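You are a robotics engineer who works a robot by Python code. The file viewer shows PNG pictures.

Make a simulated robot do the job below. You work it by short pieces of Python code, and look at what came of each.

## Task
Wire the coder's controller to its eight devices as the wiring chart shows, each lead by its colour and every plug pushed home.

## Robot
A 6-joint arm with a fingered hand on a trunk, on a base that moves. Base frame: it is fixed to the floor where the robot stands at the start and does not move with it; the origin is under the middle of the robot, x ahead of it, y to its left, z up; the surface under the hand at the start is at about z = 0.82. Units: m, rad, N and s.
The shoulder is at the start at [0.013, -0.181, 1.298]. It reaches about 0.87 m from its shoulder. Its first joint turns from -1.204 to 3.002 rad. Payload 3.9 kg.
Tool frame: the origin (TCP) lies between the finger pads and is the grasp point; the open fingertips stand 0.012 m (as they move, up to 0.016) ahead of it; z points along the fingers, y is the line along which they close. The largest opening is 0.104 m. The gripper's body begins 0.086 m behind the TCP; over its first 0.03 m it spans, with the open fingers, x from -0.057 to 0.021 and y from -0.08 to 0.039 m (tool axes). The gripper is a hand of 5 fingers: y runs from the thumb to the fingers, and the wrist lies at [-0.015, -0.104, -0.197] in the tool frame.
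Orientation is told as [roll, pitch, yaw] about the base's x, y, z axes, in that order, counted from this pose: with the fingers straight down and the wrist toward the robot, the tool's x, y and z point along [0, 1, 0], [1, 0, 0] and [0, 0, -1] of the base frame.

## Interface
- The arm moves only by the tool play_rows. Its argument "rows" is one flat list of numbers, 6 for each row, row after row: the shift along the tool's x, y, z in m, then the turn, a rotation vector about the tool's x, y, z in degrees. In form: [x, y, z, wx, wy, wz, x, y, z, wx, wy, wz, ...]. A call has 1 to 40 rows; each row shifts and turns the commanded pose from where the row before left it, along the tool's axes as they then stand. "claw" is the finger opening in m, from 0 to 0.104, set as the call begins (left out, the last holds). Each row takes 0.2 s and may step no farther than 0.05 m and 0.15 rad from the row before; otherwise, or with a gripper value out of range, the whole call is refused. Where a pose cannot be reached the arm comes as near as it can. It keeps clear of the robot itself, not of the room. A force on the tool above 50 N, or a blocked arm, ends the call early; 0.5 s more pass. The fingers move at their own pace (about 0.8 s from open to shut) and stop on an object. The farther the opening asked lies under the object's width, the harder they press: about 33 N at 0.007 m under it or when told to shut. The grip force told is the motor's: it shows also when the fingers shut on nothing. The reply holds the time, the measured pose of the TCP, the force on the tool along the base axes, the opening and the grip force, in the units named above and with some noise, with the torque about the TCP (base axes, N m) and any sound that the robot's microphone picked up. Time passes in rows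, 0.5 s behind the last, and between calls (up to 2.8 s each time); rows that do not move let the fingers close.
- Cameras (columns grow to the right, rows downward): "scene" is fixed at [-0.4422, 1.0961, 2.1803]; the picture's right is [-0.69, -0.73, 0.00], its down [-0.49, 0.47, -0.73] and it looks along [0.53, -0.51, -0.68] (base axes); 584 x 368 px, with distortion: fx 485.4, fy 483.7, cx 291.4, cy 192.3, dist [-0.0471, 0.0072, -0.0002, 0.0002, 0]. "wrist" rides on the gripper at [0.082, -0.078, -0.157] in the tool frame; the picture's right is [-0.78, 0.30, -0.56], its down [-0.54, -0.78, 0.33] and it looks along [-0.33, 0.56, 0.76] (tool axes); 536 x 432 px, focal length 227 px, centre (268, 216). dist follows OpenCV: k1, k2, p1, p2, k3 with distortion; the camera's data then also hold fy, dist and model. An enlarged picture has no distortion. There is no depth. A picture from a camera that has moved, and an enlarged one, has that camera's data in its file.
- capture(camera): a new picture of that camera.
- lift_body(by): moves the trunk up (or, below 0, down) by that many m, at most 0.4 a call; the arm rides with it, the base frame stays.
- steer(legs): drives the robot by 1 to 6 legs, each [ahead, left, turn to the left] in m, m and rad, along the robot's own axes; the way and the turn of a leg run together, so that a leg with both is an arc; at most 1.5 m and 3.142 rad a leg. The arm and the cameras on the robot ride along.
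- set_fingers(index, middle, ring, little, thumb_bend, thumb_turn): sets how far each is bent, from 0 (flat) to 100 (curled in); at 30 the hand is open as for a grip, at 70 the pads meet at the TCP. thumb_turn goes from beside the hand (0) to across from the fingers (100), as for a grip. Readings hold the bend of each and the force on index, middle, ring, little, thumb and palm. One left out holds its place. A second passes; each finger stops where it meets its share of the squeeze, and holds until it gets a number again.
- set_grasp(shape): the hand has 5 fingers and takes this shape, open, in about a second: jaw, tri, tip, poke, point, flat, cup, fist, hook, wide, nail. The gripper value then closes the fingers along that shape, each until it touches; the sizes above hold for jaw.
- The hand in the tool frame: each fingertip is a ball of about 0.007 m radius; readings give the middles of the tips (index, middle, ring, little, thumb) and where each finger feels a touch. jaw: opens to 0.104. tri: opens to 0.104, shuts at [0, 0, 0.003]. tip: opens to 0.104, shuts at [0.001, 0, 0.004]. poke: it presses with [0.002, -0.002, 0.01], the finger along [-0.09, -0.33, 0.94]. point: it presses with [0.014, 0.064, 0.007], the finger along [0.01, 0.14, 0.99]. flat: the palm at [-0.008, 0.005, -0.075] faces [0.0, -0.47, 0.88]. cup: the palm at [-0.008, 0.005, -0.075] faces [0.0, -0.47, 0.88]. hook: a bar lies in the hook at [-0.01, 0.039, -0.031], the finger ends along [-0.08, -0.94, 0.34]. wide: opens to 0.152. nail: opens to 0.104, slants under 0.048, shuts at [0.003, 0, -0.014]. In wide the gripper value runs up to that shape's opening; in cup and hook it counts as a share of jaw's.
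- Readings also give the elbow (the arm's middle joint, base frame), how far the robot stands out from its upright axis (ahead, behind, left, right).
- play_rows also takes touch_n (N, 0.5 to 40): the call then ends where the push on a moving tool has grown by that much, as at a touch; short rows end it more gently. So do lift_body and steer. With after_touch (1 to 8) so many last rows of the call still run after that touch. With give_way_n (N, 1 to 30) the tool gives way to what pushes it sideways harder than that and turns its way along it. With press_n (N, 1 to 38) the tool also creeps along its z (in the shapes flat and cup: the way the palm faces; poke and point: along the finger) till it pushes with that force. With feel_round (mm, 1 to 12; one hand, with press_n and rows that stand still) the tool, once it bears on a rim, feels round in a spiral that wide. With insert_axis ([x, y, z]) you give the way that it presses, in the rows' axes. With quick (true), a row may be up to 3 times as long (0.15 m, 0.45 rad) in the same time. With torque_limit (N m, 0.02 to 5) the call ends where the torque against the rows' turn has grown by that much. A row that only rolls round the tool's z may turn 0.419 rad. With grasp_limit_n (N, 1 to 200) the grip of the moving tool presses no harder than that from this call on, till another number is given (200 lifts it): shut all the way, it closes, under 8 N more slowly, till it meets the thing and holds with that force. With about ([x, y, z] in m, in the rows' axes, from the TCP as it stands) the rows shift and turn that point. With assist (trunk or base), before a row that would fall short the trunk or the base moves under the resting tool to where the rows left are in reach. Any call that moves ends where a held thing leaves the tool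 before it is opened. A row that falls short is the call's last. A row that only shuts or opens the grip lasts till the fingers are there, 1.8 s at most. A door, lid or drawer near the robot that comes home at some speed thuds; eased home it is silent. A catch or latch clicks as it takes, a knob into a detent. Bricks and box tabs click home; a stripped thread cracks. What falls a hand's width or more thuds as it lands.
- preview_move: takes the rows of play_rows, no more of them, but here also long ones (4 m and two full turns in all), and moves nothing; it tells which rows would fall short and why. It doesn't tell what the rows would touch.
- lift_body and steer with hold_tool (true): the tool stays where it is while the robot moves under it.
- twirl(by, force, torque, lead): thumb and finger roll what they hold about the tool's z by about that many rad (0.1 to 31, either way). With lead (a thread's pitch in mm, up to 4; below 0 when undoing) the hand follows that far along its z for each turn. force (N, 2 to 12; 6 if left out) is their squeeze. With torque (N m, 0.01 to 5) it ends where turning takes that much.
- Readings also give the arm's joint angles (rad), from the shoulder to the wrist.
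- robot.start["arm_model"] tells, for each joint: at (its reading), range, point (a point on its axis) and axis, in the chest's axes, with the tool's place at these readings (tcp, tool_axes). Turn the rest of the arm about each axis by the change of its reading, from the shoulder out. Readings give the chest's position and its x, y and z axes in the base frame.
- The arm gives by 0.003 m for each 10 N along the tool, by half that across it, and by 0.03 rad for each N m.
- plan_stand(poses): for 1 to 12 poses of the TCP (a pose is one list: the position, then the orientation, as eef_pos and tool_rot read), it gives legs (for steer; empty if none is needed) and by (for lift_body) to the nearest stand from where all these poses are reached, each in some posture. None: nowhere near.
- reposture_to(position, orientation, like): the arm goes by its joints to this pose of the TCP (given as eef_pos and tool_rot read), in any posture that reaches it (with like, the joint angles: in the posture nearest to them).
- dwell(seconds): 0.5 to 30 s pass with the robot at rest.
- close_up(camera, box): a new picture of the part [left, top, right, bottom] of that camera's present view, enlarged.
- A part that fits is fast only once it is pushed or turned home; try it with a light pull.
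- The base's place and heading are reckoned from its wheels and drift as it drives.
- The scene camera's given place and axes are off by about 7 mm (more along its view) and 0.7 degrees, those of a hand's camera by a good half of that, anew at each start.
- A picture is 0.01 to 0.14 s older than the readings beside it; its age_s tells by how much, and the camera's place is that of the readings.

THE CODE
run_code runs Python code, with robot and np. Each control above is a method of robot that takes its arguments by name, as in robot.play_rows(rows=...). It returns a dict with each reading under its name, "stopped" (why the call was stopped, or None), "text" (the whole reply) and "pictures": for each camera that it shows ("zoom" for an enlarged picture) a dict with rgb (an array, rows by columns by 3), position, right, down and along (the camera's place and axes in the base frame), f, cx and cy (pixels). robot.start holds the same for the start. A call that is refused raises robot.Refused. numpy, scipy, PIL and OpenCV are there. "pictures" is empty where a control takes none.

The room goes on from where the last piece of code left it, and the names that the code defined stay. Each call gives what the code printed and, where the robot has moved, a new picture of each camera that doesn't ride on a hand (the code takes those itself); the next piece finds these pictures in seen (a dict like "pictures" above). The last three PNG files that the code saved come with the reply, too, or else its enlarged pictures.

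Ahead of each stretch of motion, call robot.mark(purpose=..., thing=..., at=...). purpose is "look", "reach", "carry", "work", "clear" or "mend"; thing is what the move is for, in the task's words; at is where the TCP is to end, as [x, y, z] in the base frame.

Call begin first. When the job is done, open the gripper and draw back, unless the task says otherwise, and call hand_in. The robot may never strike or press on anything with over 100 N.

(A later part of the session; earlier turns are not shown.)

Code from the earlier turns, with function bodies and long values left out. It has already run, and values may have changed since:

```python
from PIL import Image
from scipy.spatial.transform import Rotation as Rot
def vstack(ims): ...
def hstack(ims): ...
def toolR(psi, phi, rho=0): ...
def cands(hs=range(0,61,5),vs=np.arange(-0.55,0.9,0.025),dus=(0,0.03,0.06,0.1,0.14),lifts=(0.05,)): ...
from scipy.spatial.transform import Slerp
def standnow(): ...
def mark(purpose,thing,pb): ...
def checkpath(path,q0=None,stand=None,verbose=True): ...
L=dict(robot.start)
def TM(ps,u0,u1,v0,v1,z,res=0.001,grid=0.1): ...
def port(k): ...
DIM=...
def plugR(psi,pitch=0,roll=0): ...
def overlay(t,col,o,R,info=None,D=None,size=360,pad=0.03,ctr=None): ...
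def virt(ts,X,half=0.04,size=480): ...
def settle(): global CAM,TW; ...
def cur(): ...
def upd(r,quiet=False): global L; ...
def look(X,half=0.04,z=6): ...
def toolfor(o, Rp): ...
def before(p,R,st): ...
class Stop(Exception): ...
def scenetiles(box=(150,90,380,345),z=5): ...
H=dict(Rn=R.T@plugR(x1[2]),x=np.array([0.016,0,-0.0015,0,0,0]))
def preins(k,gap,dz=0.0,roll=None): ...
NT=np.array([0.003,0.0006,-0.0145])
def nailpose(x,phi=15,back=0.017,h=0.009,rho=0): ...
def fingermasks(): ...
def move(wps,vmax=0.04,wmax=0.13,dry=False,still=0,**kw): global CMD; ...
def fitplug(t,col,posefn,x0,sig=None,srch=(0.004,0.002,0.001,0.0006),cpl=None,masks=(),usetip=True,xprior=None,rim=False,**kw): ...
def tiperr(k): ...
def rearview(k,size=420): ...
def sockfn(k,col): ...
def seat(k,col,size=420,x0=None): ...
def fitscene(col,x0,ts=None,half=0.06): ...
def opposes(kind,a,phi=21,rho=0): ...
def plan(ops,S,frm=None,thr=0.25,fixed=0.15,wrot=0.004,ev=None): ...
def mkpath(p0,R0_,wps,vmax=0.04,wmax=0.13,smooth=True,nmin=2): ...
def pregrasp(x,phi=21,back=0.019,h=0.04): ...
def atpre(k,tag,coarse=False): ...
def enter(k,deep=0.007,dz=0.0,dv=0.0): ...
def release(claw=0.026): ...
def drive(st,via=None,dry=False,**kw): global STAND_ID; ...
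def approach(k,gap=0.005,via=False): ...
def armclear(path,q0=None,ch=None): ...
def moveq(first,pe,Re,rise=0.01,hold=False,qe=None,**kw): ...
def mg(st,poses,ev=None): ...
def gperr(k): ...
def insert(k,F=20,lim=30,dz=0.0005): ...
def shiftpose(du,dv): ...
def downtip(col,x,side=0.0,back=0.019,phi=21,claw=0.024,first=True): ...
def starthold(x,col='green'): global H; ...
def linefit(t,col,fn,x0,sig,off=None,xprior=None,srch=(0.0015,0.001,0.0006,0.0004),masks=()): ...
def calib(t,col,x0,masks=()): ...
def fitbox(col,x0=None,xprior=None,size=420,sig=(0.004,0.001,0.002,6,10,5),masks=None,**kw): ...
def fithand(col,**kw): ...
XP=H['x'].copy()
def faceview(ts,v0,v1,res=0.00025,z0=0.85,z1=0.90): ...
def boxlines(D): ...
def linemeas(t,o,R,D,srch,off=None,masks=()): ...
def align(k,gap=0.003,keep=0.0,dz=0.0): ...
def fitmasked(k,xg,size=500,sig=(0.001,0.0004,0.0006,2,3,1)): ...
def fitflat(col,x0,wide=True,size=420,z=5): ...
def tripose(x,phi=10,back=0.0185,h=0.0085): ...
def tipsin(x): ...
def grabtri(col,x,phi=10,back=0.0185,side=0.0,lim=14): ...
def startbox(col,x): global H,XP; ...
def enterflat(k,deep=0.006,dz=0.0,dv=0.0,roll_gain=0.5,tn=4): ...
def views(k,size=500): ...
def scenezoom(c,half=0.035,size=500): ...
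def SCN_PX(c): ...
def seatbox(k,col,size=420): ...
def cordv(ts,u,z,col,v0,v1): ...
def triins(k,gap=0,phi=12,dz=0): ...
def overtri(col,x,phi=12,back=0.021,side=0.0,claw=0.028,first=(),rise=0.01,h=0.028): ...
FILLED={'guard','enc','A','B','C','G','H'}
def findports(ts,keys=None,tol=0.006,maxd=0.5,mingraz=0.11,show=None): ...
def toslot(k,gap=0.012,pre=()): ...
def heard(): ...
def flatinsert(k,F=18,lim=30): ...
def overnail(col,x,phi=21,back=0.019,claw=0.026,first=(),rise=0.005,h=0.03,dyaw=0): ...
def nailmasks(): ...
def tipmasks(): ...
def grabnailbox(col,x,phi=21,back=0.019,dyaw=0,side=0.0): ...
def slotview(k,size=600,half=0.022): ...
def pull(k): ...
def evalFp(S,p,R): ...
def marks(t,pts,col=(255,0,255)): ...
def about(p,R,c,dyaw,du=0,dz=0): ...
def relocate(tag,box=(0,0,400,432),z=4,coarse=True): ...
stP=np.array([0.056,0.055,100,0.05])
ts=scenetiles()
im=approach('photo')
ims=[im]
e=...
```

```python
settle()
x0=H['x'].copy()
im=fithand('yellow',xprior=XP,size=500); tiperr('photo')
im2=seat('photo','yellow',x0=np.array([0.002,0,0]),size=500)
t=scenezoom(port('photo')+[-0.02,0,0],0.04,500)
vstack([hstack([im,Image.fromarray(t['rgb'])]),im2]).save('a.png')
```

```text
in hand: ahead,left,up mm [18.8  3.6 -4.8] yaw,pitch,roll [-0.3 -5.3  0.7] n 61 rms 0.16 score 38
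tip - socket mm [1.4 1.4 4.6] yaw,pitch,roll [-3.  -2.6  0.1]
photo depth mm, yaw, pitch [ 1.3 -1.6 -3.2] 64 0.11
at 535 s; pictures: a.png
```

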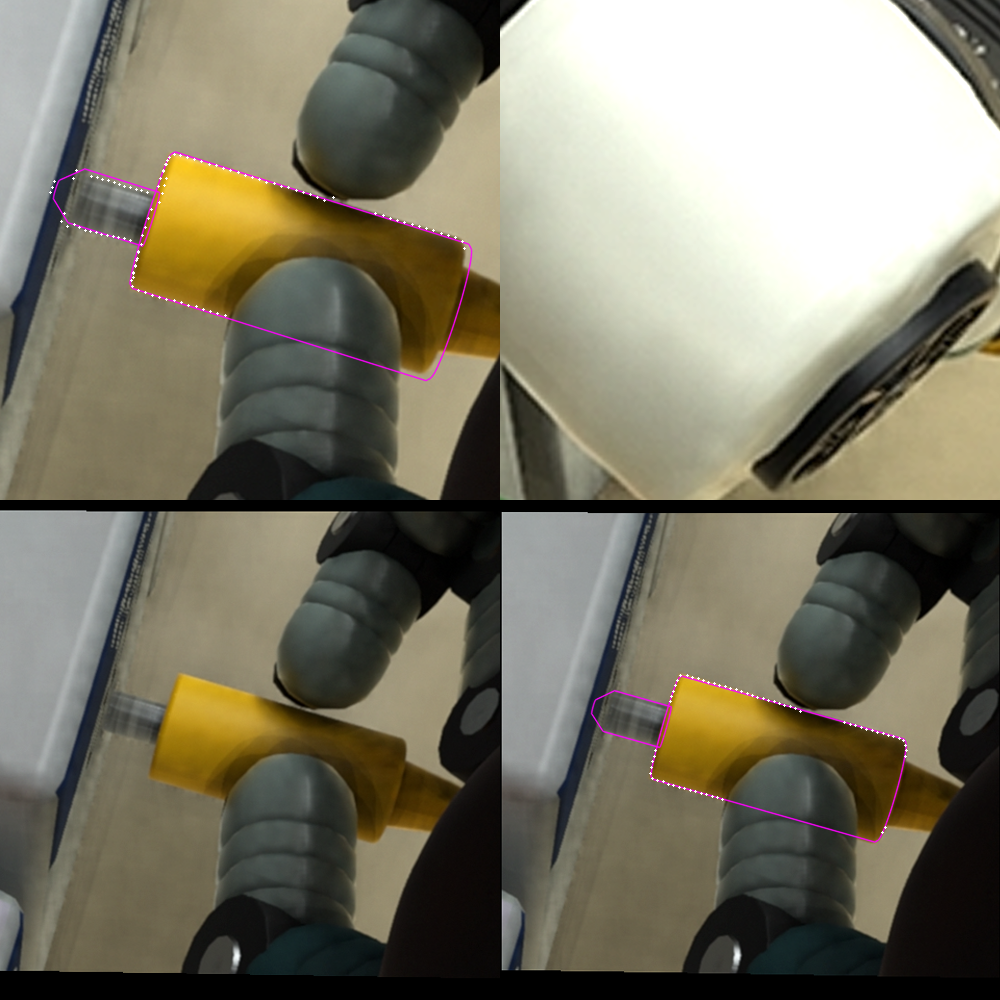

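```python
def sethold(o,Rp):
    p,R=cur(); H['o']=R.T@(o-p); H['R']=R.T@Rp
def seatfit(k,col,x0,size=420):
    fn=sockfn(k,col); x0=np.array(x0,float); o,Rp=fn(x0)
    t=virt([look(o-0.012*Rp[:,0])],o-0.012*Rp[:,0],0.032,480); t['rgb']=np.clip(t['rgb']*1.2,0,255).astype(np.uint8)
    x,info=fitplug(t,col,fn,x0,sig=(0.01,10,10),masks=fingermasks(),usetip=False,srch=(0.003,0.002,0.001,0.0007)); print(k,'depth mm, yaw, pitch',(x*[1000,1,1]).round(1),info['n'],round(info['rms'],2))
    return x,fn(x),overlay(t,col,*fn(x),info,size=size,ctr=o-0.012*Rp[:,0],pad=0.032)
x,(o,Rp),im0=seatfit('photo','yellow',[0.0013,-1.6,-3.2]); sethold(o,Rp); tiperr('photo'); g=gperr('photo'); print(g)
p,R=cur()
move([(p+[0.001,-0.0005,-0.0012],R),(p+[0.0065,-0.0008,-0.002],R)],vmax=0.0015,touch_n=5)
e=tiperr('photo')
x,(o,Rp),im=seatfit('photo','yellow',[max(e[0],0.002),0,0]); hstack([im0,im]).save('a.png'); print(L['finger forces'],L['gripper_width'])
```

```text
photo depth mm, yaw, pitch [ 1.3 -1.7 -3.4] 63 0.11
tip - socket mm [ 1.3 -0.  -0.1] yaw,pitch,roll [-1.7 -3.4 -0. ]
[-0.027  0.001  0.002]
t 536.3 stop stopped in row 5: the held thing left the tool; the commanded pose is now the measured one tcp [714.8 263.3 863.4] rd-cam [ 0.5 -1.8  0.6] F [-0.  -0.3 -0.3] w 0.0 g 7.4 ff 0.1 0.0
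    ['stopped in row 5: the held thing left the tool; the commanded pose is now the measured one']
    miss mm [-2.8 -0.1 -0.9] deg [ 0.04  0.02 -0.03] margin 0.35
Traceback (most recent call last):
  File "code265", line 10, in <module>
    move([(p+[0.001,-0.0005,-0.0012],R),(p+[0.0065,-0.0008,-0.002],R)],vmax=0.0015,touch_n=5)
    ~~~~^^^^^^^^^^^^^^^^^^^^^^^^^^^^^^^^^^^^^^^^^^^^^^^^^^^^^^^^^^^^^^^^^^^^^^^^^^^^^^^^^^^^^
  File "code51", line 14, in move
    if r['stopped'] and not ('touch_n' in kw and 'as was asked' in r['stopped']): raise Stop(r['stopped'])
                                                                                  ^^^^^^^^^^^^^^^^^^^^^^^^
Stop: stopped in row 5: the held thing left the tool; the commanded pose is now the measured one
at 536 s; pictures: scene, 2488_zoom.png
```

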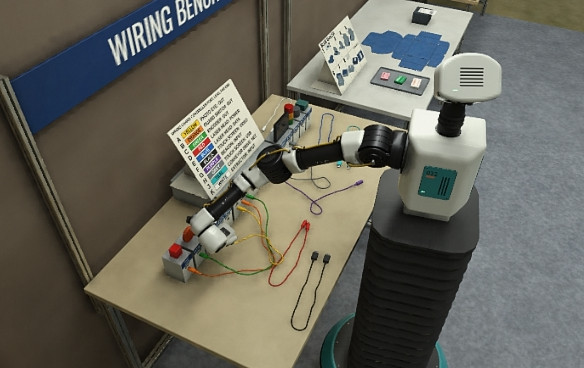

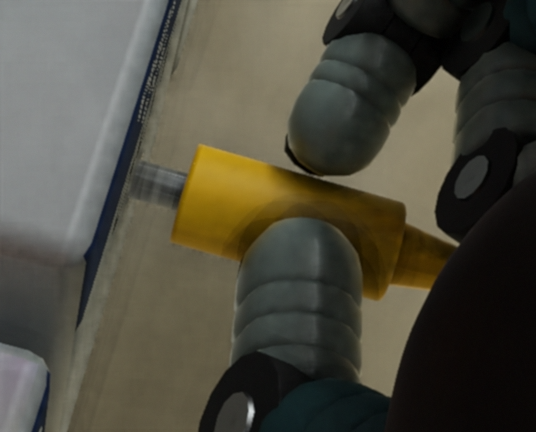

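```python
settle()
X=np.array([0.70,0.266,0.84]); t=virt([look(X,z=3)],X,0.06,600); t['rgb']=np.clip(t['rgb']*1.3,0,255).astype(np.uint8)
hstack([Image.fromarray(t['rgb']),Image.fromarray(CAM['rgb']).resize((744,600))]).save('a.png')
```

```text
at 537 s; pictures: a.png
```

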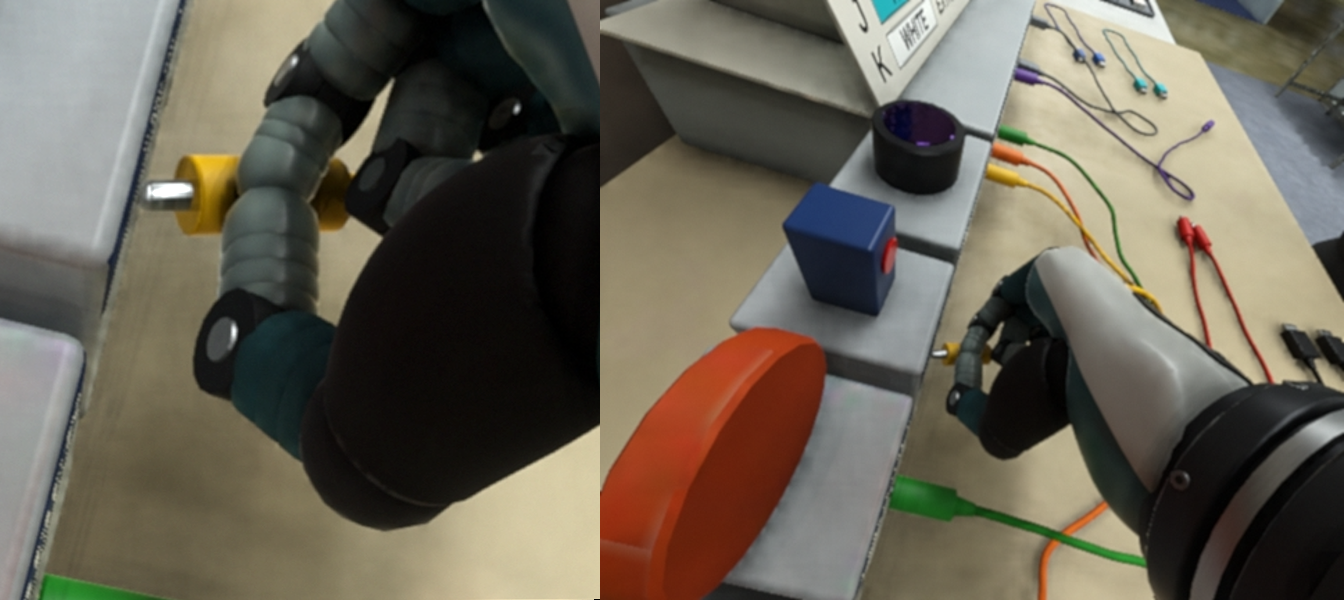

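```python
X=np.array([0.715,0.266,0.855]); t=virt([look(X,z=6)],X,0.035,700); t['rgb']=np.clip(t['rgb']*1.3,0,255).astype(np.uint8)
t2=scenezoom(np.array([0.69,0.266,0.84]),0.06,700)
hstack([marks(t,[port('photo'),port('photo')+[0,0,-0.02],port('photo')+[0,0,-0.05]]),marks(t2,[port('photo')])]).save('a.png')
```

```text
at 537 s; pictures: a.png
```

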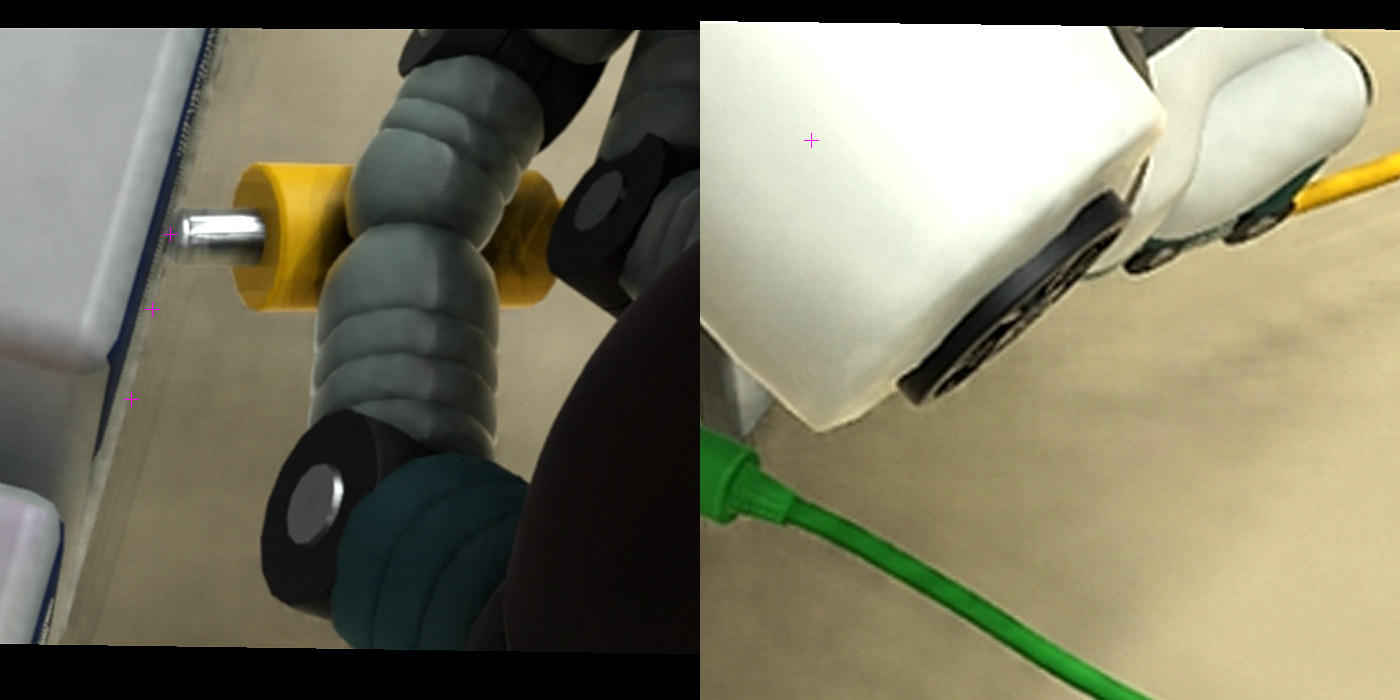

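```python
ims=[]
fn=sockfn('photo','yellow'); t=virt([look(port('photo')+[-0.018,0,-0.008])],port('photo')+[-0.018,0,-0.008],0.032,480); t['rgb']=np.clip(t['rgb']*1.2,0,255).astype(np.uint8)
for x0 in ([0.003,0,20],[0.003,-5,25],[0.003,3,30]):
    x,info=fitplug(t,'yellow',fn,np.array(x0),sig=(0.01,20,20),masks=fingermasks(),usetip=True,rim=True,srch=(0.003,0.002,0.001,0.0007)); print((x*[1000,1,1]).round(1),info['n'],round(info['rms'],2))
    ims.append(overlay(t,'yellow',*fn(x),info,size=500,ctr=port('photo')+[-0.018,0,-0.008],pad=0.032))
hstack(ims).save('a.png')
p,R=cur(); print([ (p+R@np.array(L['fingertips'][k])-port('photo')).round(4) for k in (0,4)], Rot.from_matrix(R@toolR(0,0).T).as_euler('ZYX',degrees=True))
```

```text
[ 3.  0. 20.] 5 9
[ 3. -5. 25.] 7 9
[ 3.  3. 30.] 9 9
[array([-0.022, -0.007,  0.006]), array([-0.022,  0.005,  0.007])] [ -5.673 -23.858  -0.767]
at 537 s; pictures: a.png
```

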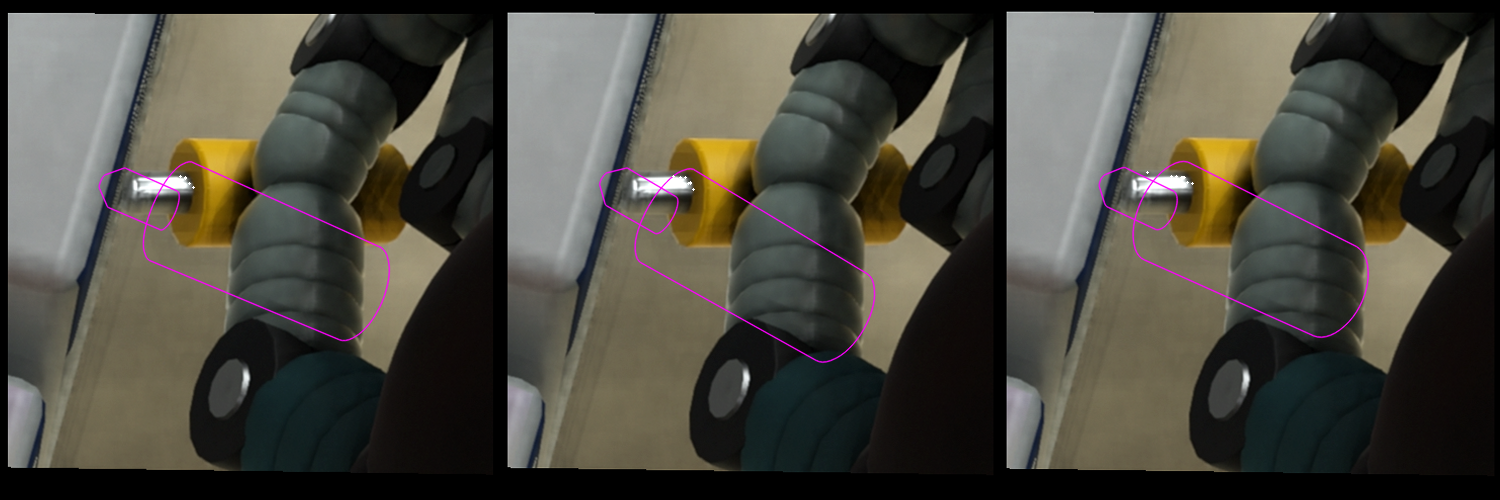

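```python
ims=[]
def fn(x):
    R=plugR(x[1],x[2]); return port('photo')+[0,x[3],x[4]]+R[:,0]*(x[0]-0.0095),R
for x0 in ([0.000,25,15,0,0],[0.000,30,22,0,0],[0.0,22,10,0,0]):
    x,info=fitplug(t,'yellow',fn,np.array(x0),sig=(0.004,20,20,0.002,0.002),masks=fingermasks(),usetip=True,rim=True,srch=(0.003,0.002,0.001,0.0007)); print((x*[1000,1,1,1000,1000]).round(1),info['n'],round(info['rms'],2))
    ims.append(overlay(t,'yellow',*fn(x),info,size=500,ctr=port('photo')+[-0.018,0,-0.008],pad=0.032))
hstack(ims).save('a.png')
```

```text
[ 0. 25. 15.  0.  0.] 2 9
[ 0. 30. 22.  0.  0.] 2 9
[ 0. 22. 10.  0.  0.] 2 9
at 537 s; pictures: a.png
```

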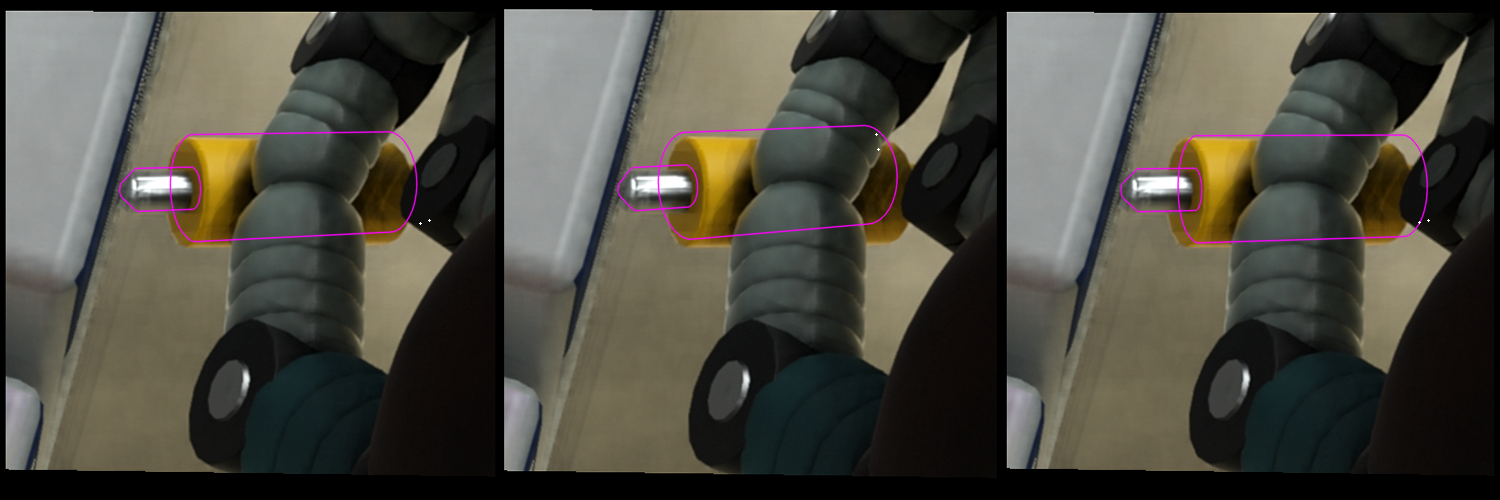

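```python
p,R=cur()
mark('mend','yellow lead plug hanging at the photo eye OUT',p+[-0.003,-0.004,0.008])
move([(p+[-0.0005,0,0.003],R,0.003),(p+[-0.003,-0.004,0.008],R,0.002)],claw=0.028)
t=virt([look(port('photo')+[-0.018,0,-0.008])],port('photo')+[-0.018,0,-0.008],0.032,480); t['rgb']=np.clip(t['rgb']*1.2,0,255).astype(np.uint8)
ims=[]
for x0 in ([0.000,22,20,0,0],[0.000,20,15,0,0],[0.0,25,25,0,0]):
    x,info=fitplug(t,'yellow',fn,np.array(x0),sig=(0.004,20,20,0.002,0.002),masks=fingermasks(),usetip=True,rim=True,srch=(0.003,0.002,0.001,0.0007)); print((x*[1000,1,1,1000,1000]).round(1),info['n'],round(info['rms'],2))
    ims.append(overlay(t,'yellow',*fn(x),info,size=500,ctr=port('photo')+[-0.018,0,-0.008],pad=0.032))
hstack(ims).save('a.png')
```

```text
t 538.1 stop None tcp [711.1 260.  872.2] rd-cam [ 1.3 -3.7 -0.6] F [-0.8 -0.2  0. ] w 0.0269 g 0.0 ff 0.1 0.0
    miss mm [-0.7  0.6  0.9] deg [ 0.06 -0.12 -0.06] margin 0.35
[ 0.8 21.6 12.8 -0.4  0.3] 99 0.17
[ 0.8 21.5 12.9 -0.4  0.4] 99 0.17
[ 0.8 21.9 12.6 -0.3  0.4] 99 0.12
at 538 s; pictures: scene, a.png
```

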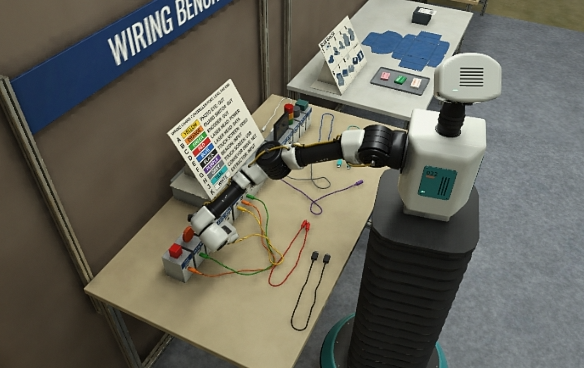

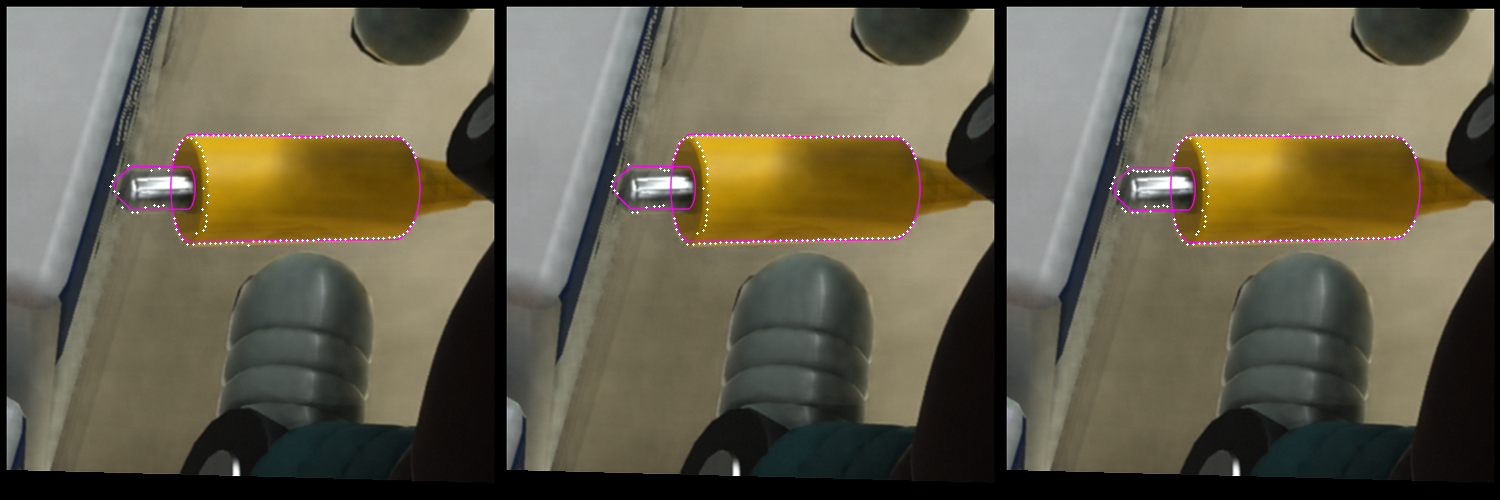

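```python
o,Rp=fn(x)
for yaw in (21.7,17,12):
  for ph in (15,12):
    Rg=plugR(yaw,12.8)@toolR(0,ph); pg=o-0.0185*Rp[:,0]-0.0015*Rp[:,2]-Rg@NT
    p,R=cur(); path=mkpath(p,R,[(pg+[0,0,0.016],Rg,0.01),(pg,Rg,0.005)]); print(yaw,ph,np.round(checkpath(path,verbose=False)[:3],3)); armclear(path)
```

```text
21.7 15 [0.381 0.    1.218]
   arm clearance 0.052 ('cam', array([0.723, 0.339, 1.055]))
21.7 12 [0.381 0.    1.218]
   arm clearance 0.052 ('cam', array([0.724, 0.339, 1.055]))
17 15 [0.383 0.    1.218]
   arm clearance 0.052 ('cam', array([0.722, 0.339, 1.055]))
17 12 [0.383 0.    1.218]
   arm clearance 0.049 ('cam', array([0.696, 0.333, 1.033]))
12 15 [0.38  0.    1.217]
   arm clearance 0.050 ('cam', array([0.694, 0.332, 1.033]))
12 12 [0.38  0.    1.217]
   arm clearance 0.044 ('cam', array([0.703, 0.334, 1.033]))
at 538 s; pictures: none, as the robot has not moved
```

```python
Rg=plugR(20.5,12.8)@toolR(0,15); pg=o-0.0185*Rp[:,0]-0.0015*Rp[:,2]-Rg@NT
mark('mend','yellow lead plug hanging at the photo eye OUT',pg)
move([(pg+[0,0,0.018],Rg,0.006),(pg,Rg,0.004)],wmax=0.1)
t=virt([look(port('photo')+[-0.018,0,-0.008])],port('photo')+[-0.018,0,-0.008],0.032,480); t['rgb']=np.clip(t['rgb']*1.2,0,255).astype(np.uint8)
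x2,info=fitplug(t,'yellow',fn,x,sig=(0.004,20,20,0.002,0.002),masks=fingermasks(),usetip=True,rim=True,srch=(0.003,0.002,0.001,0.0007)); print((x2*[1000,1,1,1000,1000]).round(1),info['n'],round(info['rms'],2))
overlay(t,'yellow',*fn(x2),info,size=600,ctr=port('photo')+[-0.018,0,-0.008],pad=0.032).save('a.png')
o2,Rp2=fn(x2); p,R=cur(); print([((p+R@np.array(L['fingertips'][k])-o2)@Rp2*1000).round(1) for k in (0,1,4)])
```

```text
t 540.5 stop None tcp [713.9 255.9 848.5] rd-cam [ 2.3 -2.9 -0.1] F [-0.3  0.   0. ] w 0.0269 g 0.2 ff 0.0 0.0
    miss mm [-0.4 -1.8 -0.7] deg [-0.05  0.24 -0.02] margin 0.38
[-0.3 22.8 15.1  0.6  0.6] 92 0.13
[array([-20. , -21.8,  -2.2]), array([-35.6,   3.7,  28.3]), array([-19.5,  21.5,  -0.7])]
at 541 s; pictures: scene, a.png
```

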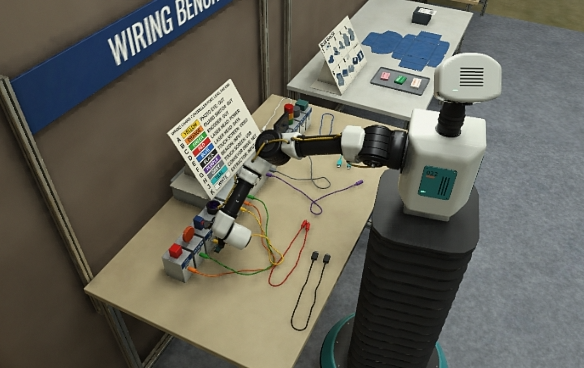

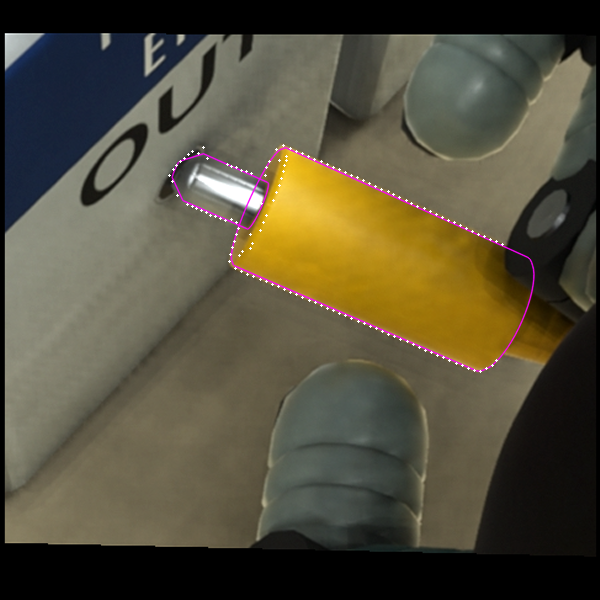

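```python
upd(robot.play_rows(rows=[0.]*12,claw=0.0,grasp_limit_n=6))
def starthold2(o,Rp):
    global H,XP
    p,R=cur(); mid=np.array(L['fingertips'])[[0,4]].mean(0)+([0.0005,0.0015,0] if L['shape']=='nail' else [0,0.0007,0]); d=Rp.T@(o-(p+R@mid))
    H=dict(Rn=R.T@Rp,mid=mid,x=np.array([d[0],0,d[2],0,0,0])); XP=H['x'].copy(); print('start',(d*1000).round(1))
starthold2(o2,Rp2); im=fithand('yellow',xprior=XP,size=500); tiperr('photo'); im.save('a.png')
```

```text
t 542.4 stop None tcp [713.5 256.4 848.4] rd-cam [ 2.3 -3.  -0.1] F [-0.7 -0.1 -0.3] w 0.0083 g 5.6 ff 5.8 5.7
    ['mean force: [-0.32, -0.14, 0.12]', 'touch: [[0.0038, 0.0047, -0.0145], -, -, -, [0.003, -0.0079, -0.0148]]']
start [18.1  0.8  0.4]
in hand: ahead,left,up mm [18.   0.5  0.4] yaw,pitch,roll [ 0.6  0.2 -1. ] n 57 rms 0.14 score 39
tip - socket mm [-0.4  0.5  0.6] yaw,pitch,roll [23.4 15.3 -1.2]
at 542 s; pictures: scene, a.png
```

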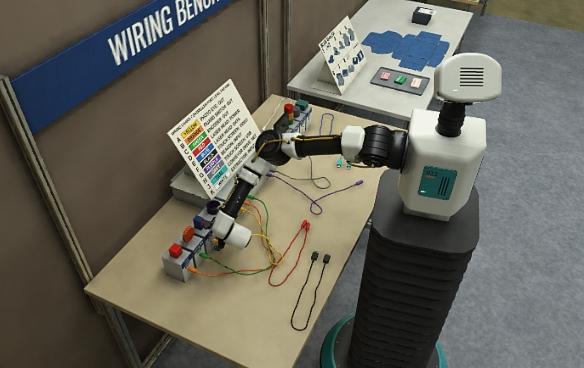

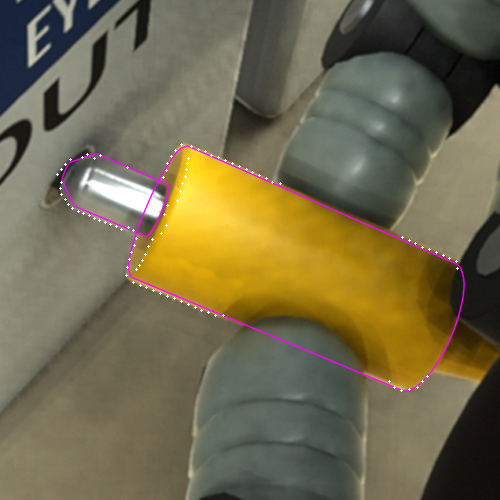

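```python
H['roll']=0
def swingto(k,gap=0.002,keep=0.0,dz=0.0,n=4,lim=12,roll=0):
    p,R=cur(); Rp0=R@H['R']; tip0=p+R@H['o']+Rp0[:,0]*DIM[H['col']]['Lt']; Rp1=plugR(0,keep,roll); tip1=port(k)+[-gap,0,dz]
    sl=Slerp([0,1],Rot.from_matrix([Rp0,Rp1])); wp=[]
    for s in np.linspace(0,1,n+1)[1:]:
        Rp=sl(s).as_matrix(); tip=tip0+(tip1-tip0)*min(1,2*s); wp.append(toolfor(tip-Rp[:,0]*DIM[H['col']]['Lt'],Rp))
    if armclear(wp+[(wp[-1][0]+[0.014,0,0],wp[-1][1])])<0.005: raise Stop('arm')
    move(wp,vmax=0.004,wmax=0.07,claw=0.0,grasp_limit_n=lim); im=fithand(H['col'],xprior=H['x'],size=400); tiperr(k); return im
mark('work','yellow lead plug into the photo eye OUT',preins('photo',-0.0095)[0])
im=swingto('photo',gap=0.003); im.save('a.png')
```

```text
arm clearance 0.026 ('cam', array([0.752, 0.34 , 1.034]))
t 544.7 stop None tcp [706.1 263.9 855.8] rd-cam [-1.2 -0.3  0.4] F [ 1.   0.1 -0.4] w 0.0068 g 12.1 ff 12.2 11.8
    ['touch: [[0.0051, 0.0052, -0.0146], -, -, -, [0.0039, -0.0078, -0.0149]]']
    miss mm [ 2.6 -1.5  1. ] deg [ 0.12 -0.14  0.23] margin 0.40
in hand: ahead,left,up mm [19.  -0.1  0.3] yaw,pitch,roll [ 5.   1.  -1.1] n 57 rms 0.07 score 65
tip - socket mm [0.4 0.2 1.4] yaw,pitch,roll [4.6 1.  0.1]
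at 545 s; pictures: scene, a.png
```

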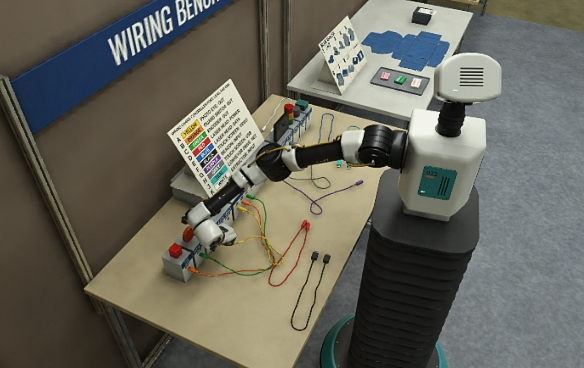

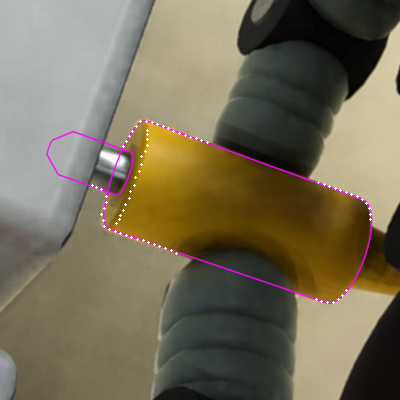

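```python
ok,ims=insert('photo',dz=0.0003); hstack(ims).save('a.png')
```

```text
tip - socket mm [0.4 0.2 1.4] yaw,pitch,roll [4.6 1.  0.1]
t 546.8 stop stopped in row 6: the force on the tool changed by as much as was asked; the commanded pose now lies on the row's line, as far along as the tool got tcp [708.7 265.3 854.1] rd-cam [ 0.8 -1.9 -0.4] F [-0.3 -0.4  0.2] w 0.0065 g 12.2 ff 12.2 13.0
    ['touch: [[0.0026, 0.0048, -0.0134], -, -, -, [0.0042, -0.0086, -0.0146]]', "stopped in row 6: the force on the tool changed by as much as was asked; the commanded pose now lies on the row's line, as far along as the tool got"]
    miss mm [-4.   1.5 -0.6] deg [-0.   -0.08  0.02] margin 0.41
tip - socket mm [ 3.   1.6 -0.2] yaw,pitch,roll [4.7 1.1 0.1]
   grip point off axis mm [-0.8 -0.8]
t 548.1 stop None tcp [708.8 266.4 856.5] rd-cam [ 1.8 -2.9 -0.4] F [-2.6 -0.7 -0.7] w 0.0058 g 30.4 ff 28.1 27.5
    ['touch: [[0.004, 0.0066, -0.0139], -, -, -, [0.004, -0.0086, -0.0146]]']
    miss mm [-0.5  0.3  0.8] deg [ 0.09  0.12 -0.06] margin 0.41
   now [0.3 1.6]
tip - socket mm [3.1 2.6 2.1] yaw,pitch,roll [4.6 1.  0.2]
t 549.6 stop None tcp [717.  265.9 855.6] rd-cam [ 2.5 -2.6 -1.7] F [-13.3  -2.5  -2.2] w 0.0058 g 30.0 ff 29.4 27.5
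    ['mean force: [-8.11, -5.17, -0.75]', 'touch: [[0.0039, 0.0057, -0.014], -, -, -, [0.0023, -0.0077, -0.015]]', 'heard: snap']
tip - socket mm [11.4  2.1  1.1] yaw,pitch,roll [4.5 0.8 0.1]
SNAP
at 550 s; pictures: scene, a.png
```

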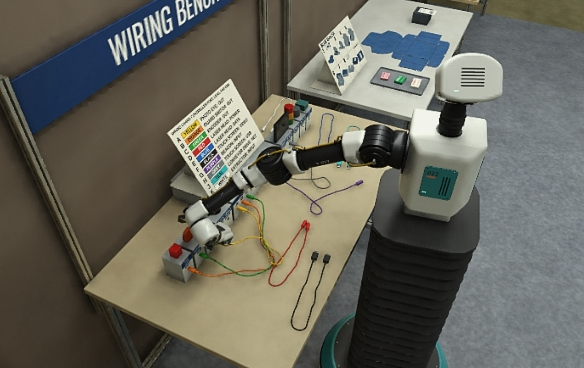

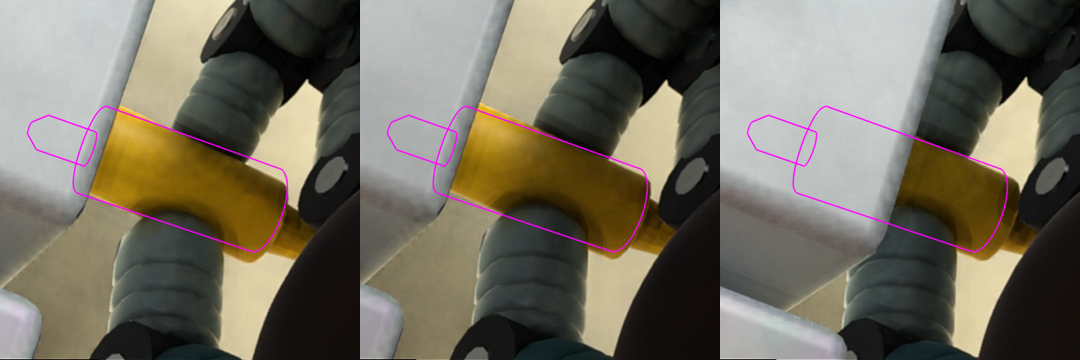

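```python
print(pull('photo'))
t=scenezoom(np.array([0.48,0.01,0.825]),0.06,600); ts=scenetiles()
hstack([Image.fromarray(t['rgb']),Image.fromarray(np.array(TM(ts,0.30,0.78,-0.25,0.45,0.825,res=0.0008)))]).save('a.png')
```

```text
t 550.7 stop None tcp [714.  265.9 855.7] rd-cam [ 1.7 -1.5 -0.2] F [ 7.1 -1.5 -2.4] w 0.0055 g 30.2 ff 28.0 27.6
    ['mean force: [0.59, -1.12, -1.82]', 'touch: [[0.0038, 0.0047, -0.0143], -, -, -, [0.0049, -0.0076, -0.0149]]']
tip - socket mm [8.3 2.2 1.3] yaw,pitch,roll [4.7 1.1 0. ]
(np.float64(7.106402989763583), array([0.008, 0.002, 0.001]))
at 551 s; pictures: scene, a.png
```

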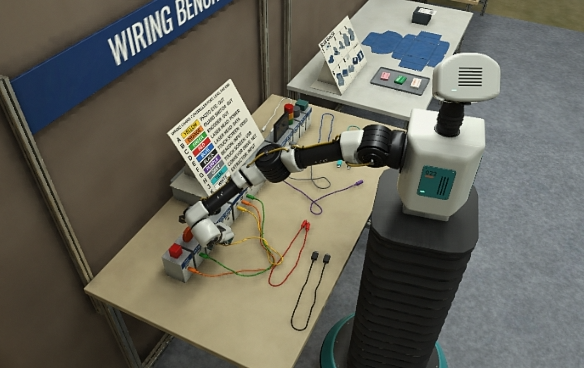

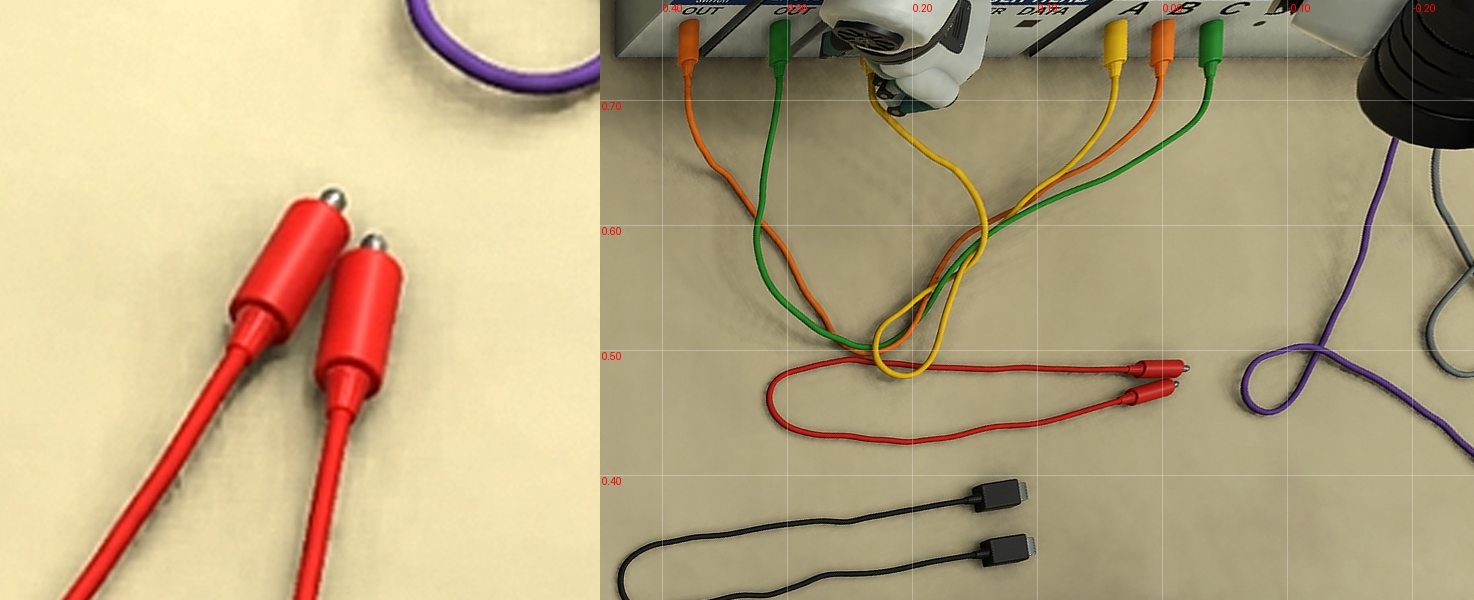

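```python
FILLED.add('photo') if isinstance(FILLED,set) else None; print(FILLED)
SN=ts
xR1,i1=fitscene('red',np.array([0.486,-0.016,-90]),ts); xR2,i2=fitscene('red',np.array([0.473,-0.008,-72]),ts)
hstack([i1,i2]).save('a.png')
SF=cands(hs=range(70,111,5),vs=np.arange(-0.66,0.3,0.02),dus=(0,0.02,0.05,0.1),lifts=(0.05,))
x1=[0.486,-0.016,-90]
ops=[opposes('pick',x1)+[nailpose(x1,21,0.06)],opposes('ins','power'),opposes('pick',[0.46,0.02,-72]),opposes('ins','D',rho=15)]
sts=plan(ops,SF,ev=evalFp,thr=0.2)
```

```text
{'A', 'H', 'guard', 'usb', 'B', 'photo', 'G', 'enc', 'C'}
red [484.4  -9.3] -89.7 85 0.12
red [470.5  -1.5] -72.9 83 0.26
  stand [ 0.046  0.02  80.     0.05 ] margin 0.20
  stand [ 0.03  0.02 90.    0.05] margin 0.22
  stand [ 0.022  0.    85.     0.05 ] margin 0.36
  stand [ 0.004 -0.02  70.     0.05 ] margin 0.28
at 551 s; pictures: a.png
```

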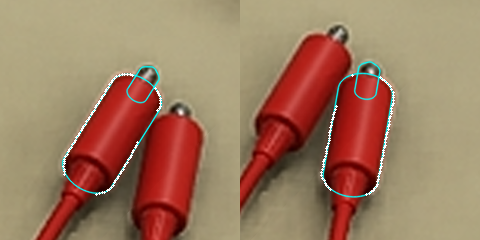

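```python
S2=cands(hs=range(60,111,5),vs=np.arange(-0.15,0.25,0.01),dus=(0,0.015,0.03,0.05,0.08),lifts=(0.05,0.02,-0.02))
def mall(S,poses,ev=None):
    ev=evalFp if ev is None else ev
    return np.min([ev(S,p,R)[0] for p,R in poses],0)
x1=xR1.copy()
m1=mall(S2,opposes('pick',x1)+[nailpose(x1,21,0.055)]); m2=mall(S2,opposes('ins','power'))
m3=mall(S2,opposes('pick',[0.46,0.0,-65])); m4=mall(S2,opposes('ins','D',rho=15))
for nm,m in (('R1+power',np.minimum(m1,m2)),('power+R2',np.minimum(m2,m3)),('R1,power,R2',np.minimum(np.minimum(m1,m2),m3)),('R2+D',np.minimum(m3,m4))):
    print(nm); 
    for j in np.argsort(-m)[:4]: print('  ',S2[j].round(3),np.round([m1[j],m2[j],m3[j],m4[j]],2))
```

```text
R1+power
   [-0.026  0.24  70.     0.05 ] [ 0.06  0.1  -1.   -1.  ]
   [-0.026  0.23  70.     0.05 ] [ 0.09  0.06 -1.   -1.  ]
   [ 0.072  0.    85.     0.05 ] [ 0.05  0.04  0.38 -1.  ]
   [ 0.08 -0.05 90.    0.05] [ 0.09  0.04  0.41 -1.  ]
power+R2
   [ 0.065  0.    90.     0.05 ] [-1.    0.15  0.16 -1.  ]
   [ 0.069 -0.05  95.     0.05 ] [-1.    0.15  0.19 -1.  ]
   [ 0.05 -0.01 90.    0.05] [-1.    0.14  0.18 -1.  ]
   [ 0.054 -0.05  95.     0.05 ] [-1.    0.14  0.15 -1.  ]
R1,power,R2
   [ 0.072  0.    85.     0.05 ] [ 0.05  0.04  0.38 -1.  ]
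   [ 0.08 -0.05 90.    0.05] [ 0.09  0.04  0.41 -1.  ]
   [ 0.051  0.05  80.     0.05 ] [ 0.03  0.02  0.31 -1.  ]
   [ 0.066  0.04  80.     0.05 ] [ 0.09  0.02  0.38 -1.  ]
R2+D
   [-0.034  0.14  60.     0.05 ] [ 0.12 -1.    0.1   0.16]
   [-0.034  0.13  60.     0.05 ] [ 0.11 -1.    0.07  0.22]
   [-0.03  0.08 65.    0.05] [ 0.13 -1.    0.07  0.1 ]
   [-0.026  0.02  70.     0.05 ] [ 0.13 -1.    0.04  0.1 ]
at 551 s; pictures: none, as the robot has not moved
```

```python
s=standnow(); cost=np.hypot(S2[:,0]-s[0],S2[:,1]-s[1])+0.004*np.abs(S2[:,2]-s[2])+3*np.maximum(0,0.28-m1)+(np.abs(S2[:,3]-0.05)>0.005)
for j in np.argsort(cost)[:4]: print(S2[j].round(3),m1[j].round(2))
stR=S2[np.argmin(cost)]
pp,Rp_=pregrasp(xR1,21,0.04,h=0.055); pe,Re=before(pp,Rp_,stR); print(pe, mg(stR,[(pp,Rp_)],evalFp))
p,R=cur(); moveq([(p+[-0.008,0,0.028],R,0.015)],pe,Re,rise=0.015,dry=True)
```

```text
[ 0.045  0.05  75.     0.05 ] 0.31
[ 0.06  0.05 75.    0.05] 0.3
[ 0.045  0.04  75.     0.05 ] 0.34
[ 0.06  0.04 75.    0.05] 0.34
[0.454 0.233 0.864] 0.37927249613769837
jplan qe [-0.54  1.11  1.39 -1.5   1.58  1.1 ] min sv 0.041 flips 0 elbow 1.20 col 0.32 max tilt 21
[[0.706, 0.266, 0.884], [0.664, 0.26, 0.888], [0.622, 0.255, 0.89], [0.58, 0.249, 0.888], [0.538, 0.244, 0.885], [0.496, 0.238, 0.877], [0.454, 0.233, 0.864]]
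path n 12 margin 0.29 err 0.0000 elbow z 1.204 maxdq 0.20 qend [-0.54  1.11  1.39 -1.5   1.58  1.1 ]
every row is in reach
at 551 s; pictures: scene
```

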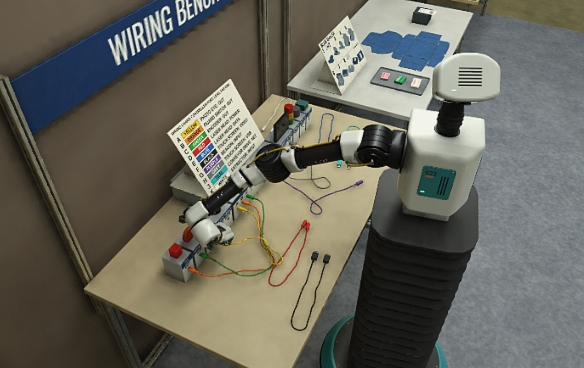

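```python
mark('clear','yellow lead plug in the photo eye OUT',pe)
release(0.024); p,R=cur()
moveq([(p+[-0.008,0,0.028],R,0.015)],pe,Re,rise=0.015)
t=scenezoom(port('photo')+[-0.015,0,0],0.035,500)
hstack([Image.fromarray(t['rgb']),seat('photo','yellow',size=500)]).save('a.png')
```

```text
t 552.4 stop None tcp [713.4 267.3 855.3] rd-cam [ 0.9 -4.2  1.7] F [ 0.4 -0.1 -0.7] w 0.0252 g 0.0 ff 0.0 0.0
    ['mean force: [1.32, 0.24, -0.91]']
jplan qe [-0.52  1.1   1.38 -1.51  1.59  1.09] min sv 0.043 flips 0 elbow 1.20 col 0.32 max tilt 21
[[0.705, 0.267, 0.883], [0.663, 0.262, 0.888], [0.622, 0.256, 0.89], [0.58, 0.25, 0.888], [0.538, 0.244, 0.885], [0.496, 0.238, 0.877], [0.454, 0.233, 0.864]]
t 555.9 stop None tcp [453.6 231.4 865.4] rd-cam [-0.6 -2.5  1.2] F [ 0.1 -0.  -0.7] w 0.0246 g 0.0 ff 0.0 0.1
    miss mm [-0.8 -1.1  1. ] deg [-0.35  0.02 -0.06] margin 0.28
photo depth mm, yaw, pitch [9.5 0.  0. ] 0 9
at 556 s; pictures: scene, a.png
```

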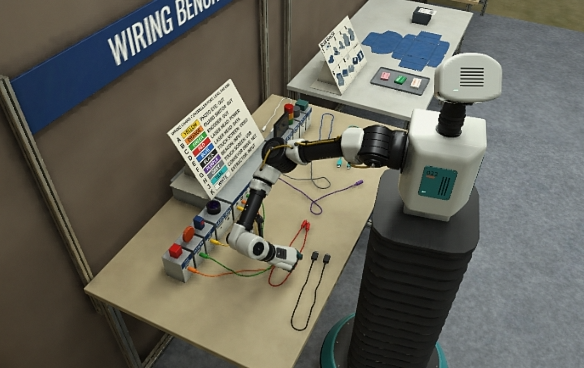

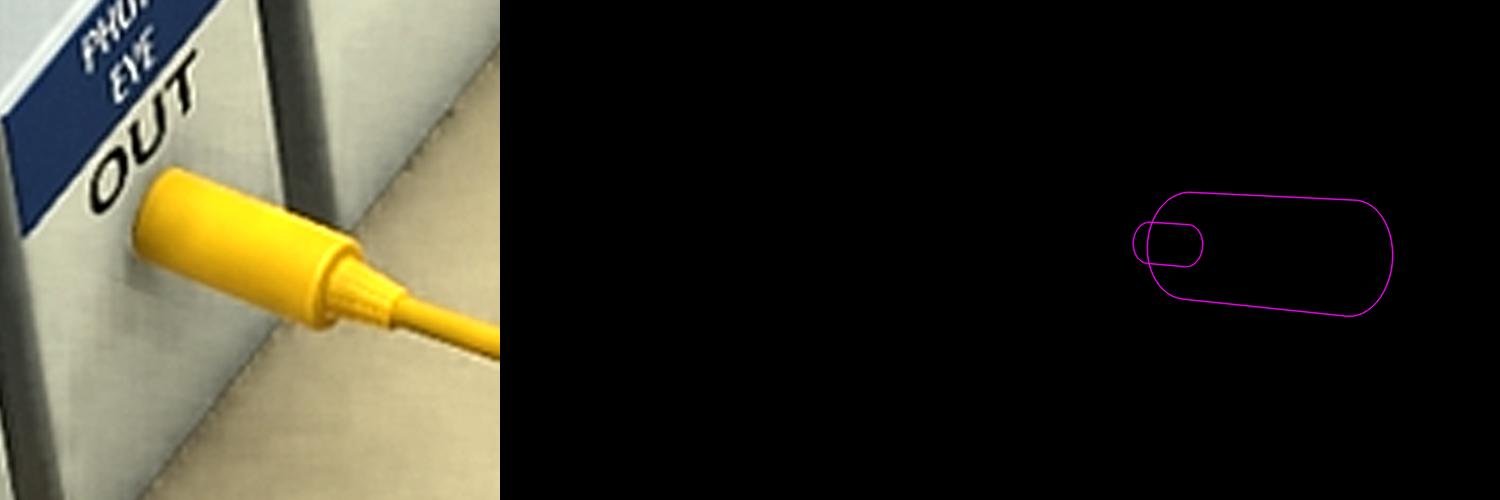

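```python
mark('reach','red lead plug',nailpose(xR1,21,0.019)[0]); drive(stR)
```

```text
drive clearance 0.032 tcp u 0.454..0.485 end [0.484 0.039 0.865]
t 557.7 stop None tcp [485.   40.5 867. ] rd-cam [-1.7 -1.2 -1.5] F [1. 0. 0.] w 0.0246 g 0.0 ff 0.0 0.0
   stand [ 0.042  0.045 74.765  0.05 ]
at 558 s; pictures: scene
```

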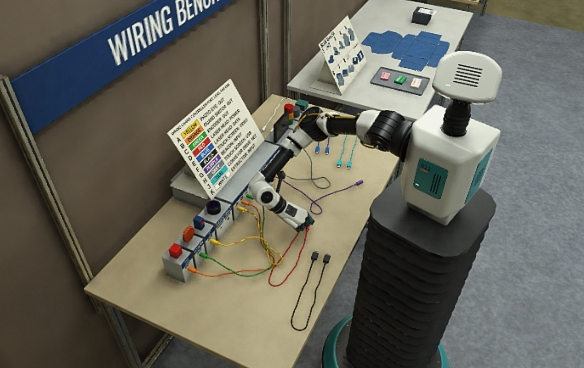

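```python
settle(); v=relocate('r1a',box=(0,0,400,432),z=4,coarse=True)
X=np.array([0.475,0.02,0.825]); ts=[look(X,z=3)]
im=Image.fromarray(np.array(TM(ts,0.42,0.53,-0.04,0.09,0.825,res=0.0002,grid=0.02)))
hstack([im,Image.fromarray(v['base']['rgb'])]).save('a.png'); print(cur()[0])
```

```text
no localisation ValueError('matmul: Input operand 1 has a mismatch in its core dimension 0, with gufunc signature (n?,k),(k,m?)->(n?,m?) (size 3 is different from 0)')
[0.485 0.04  0.867]
at 558 s; pictures: a.png
```

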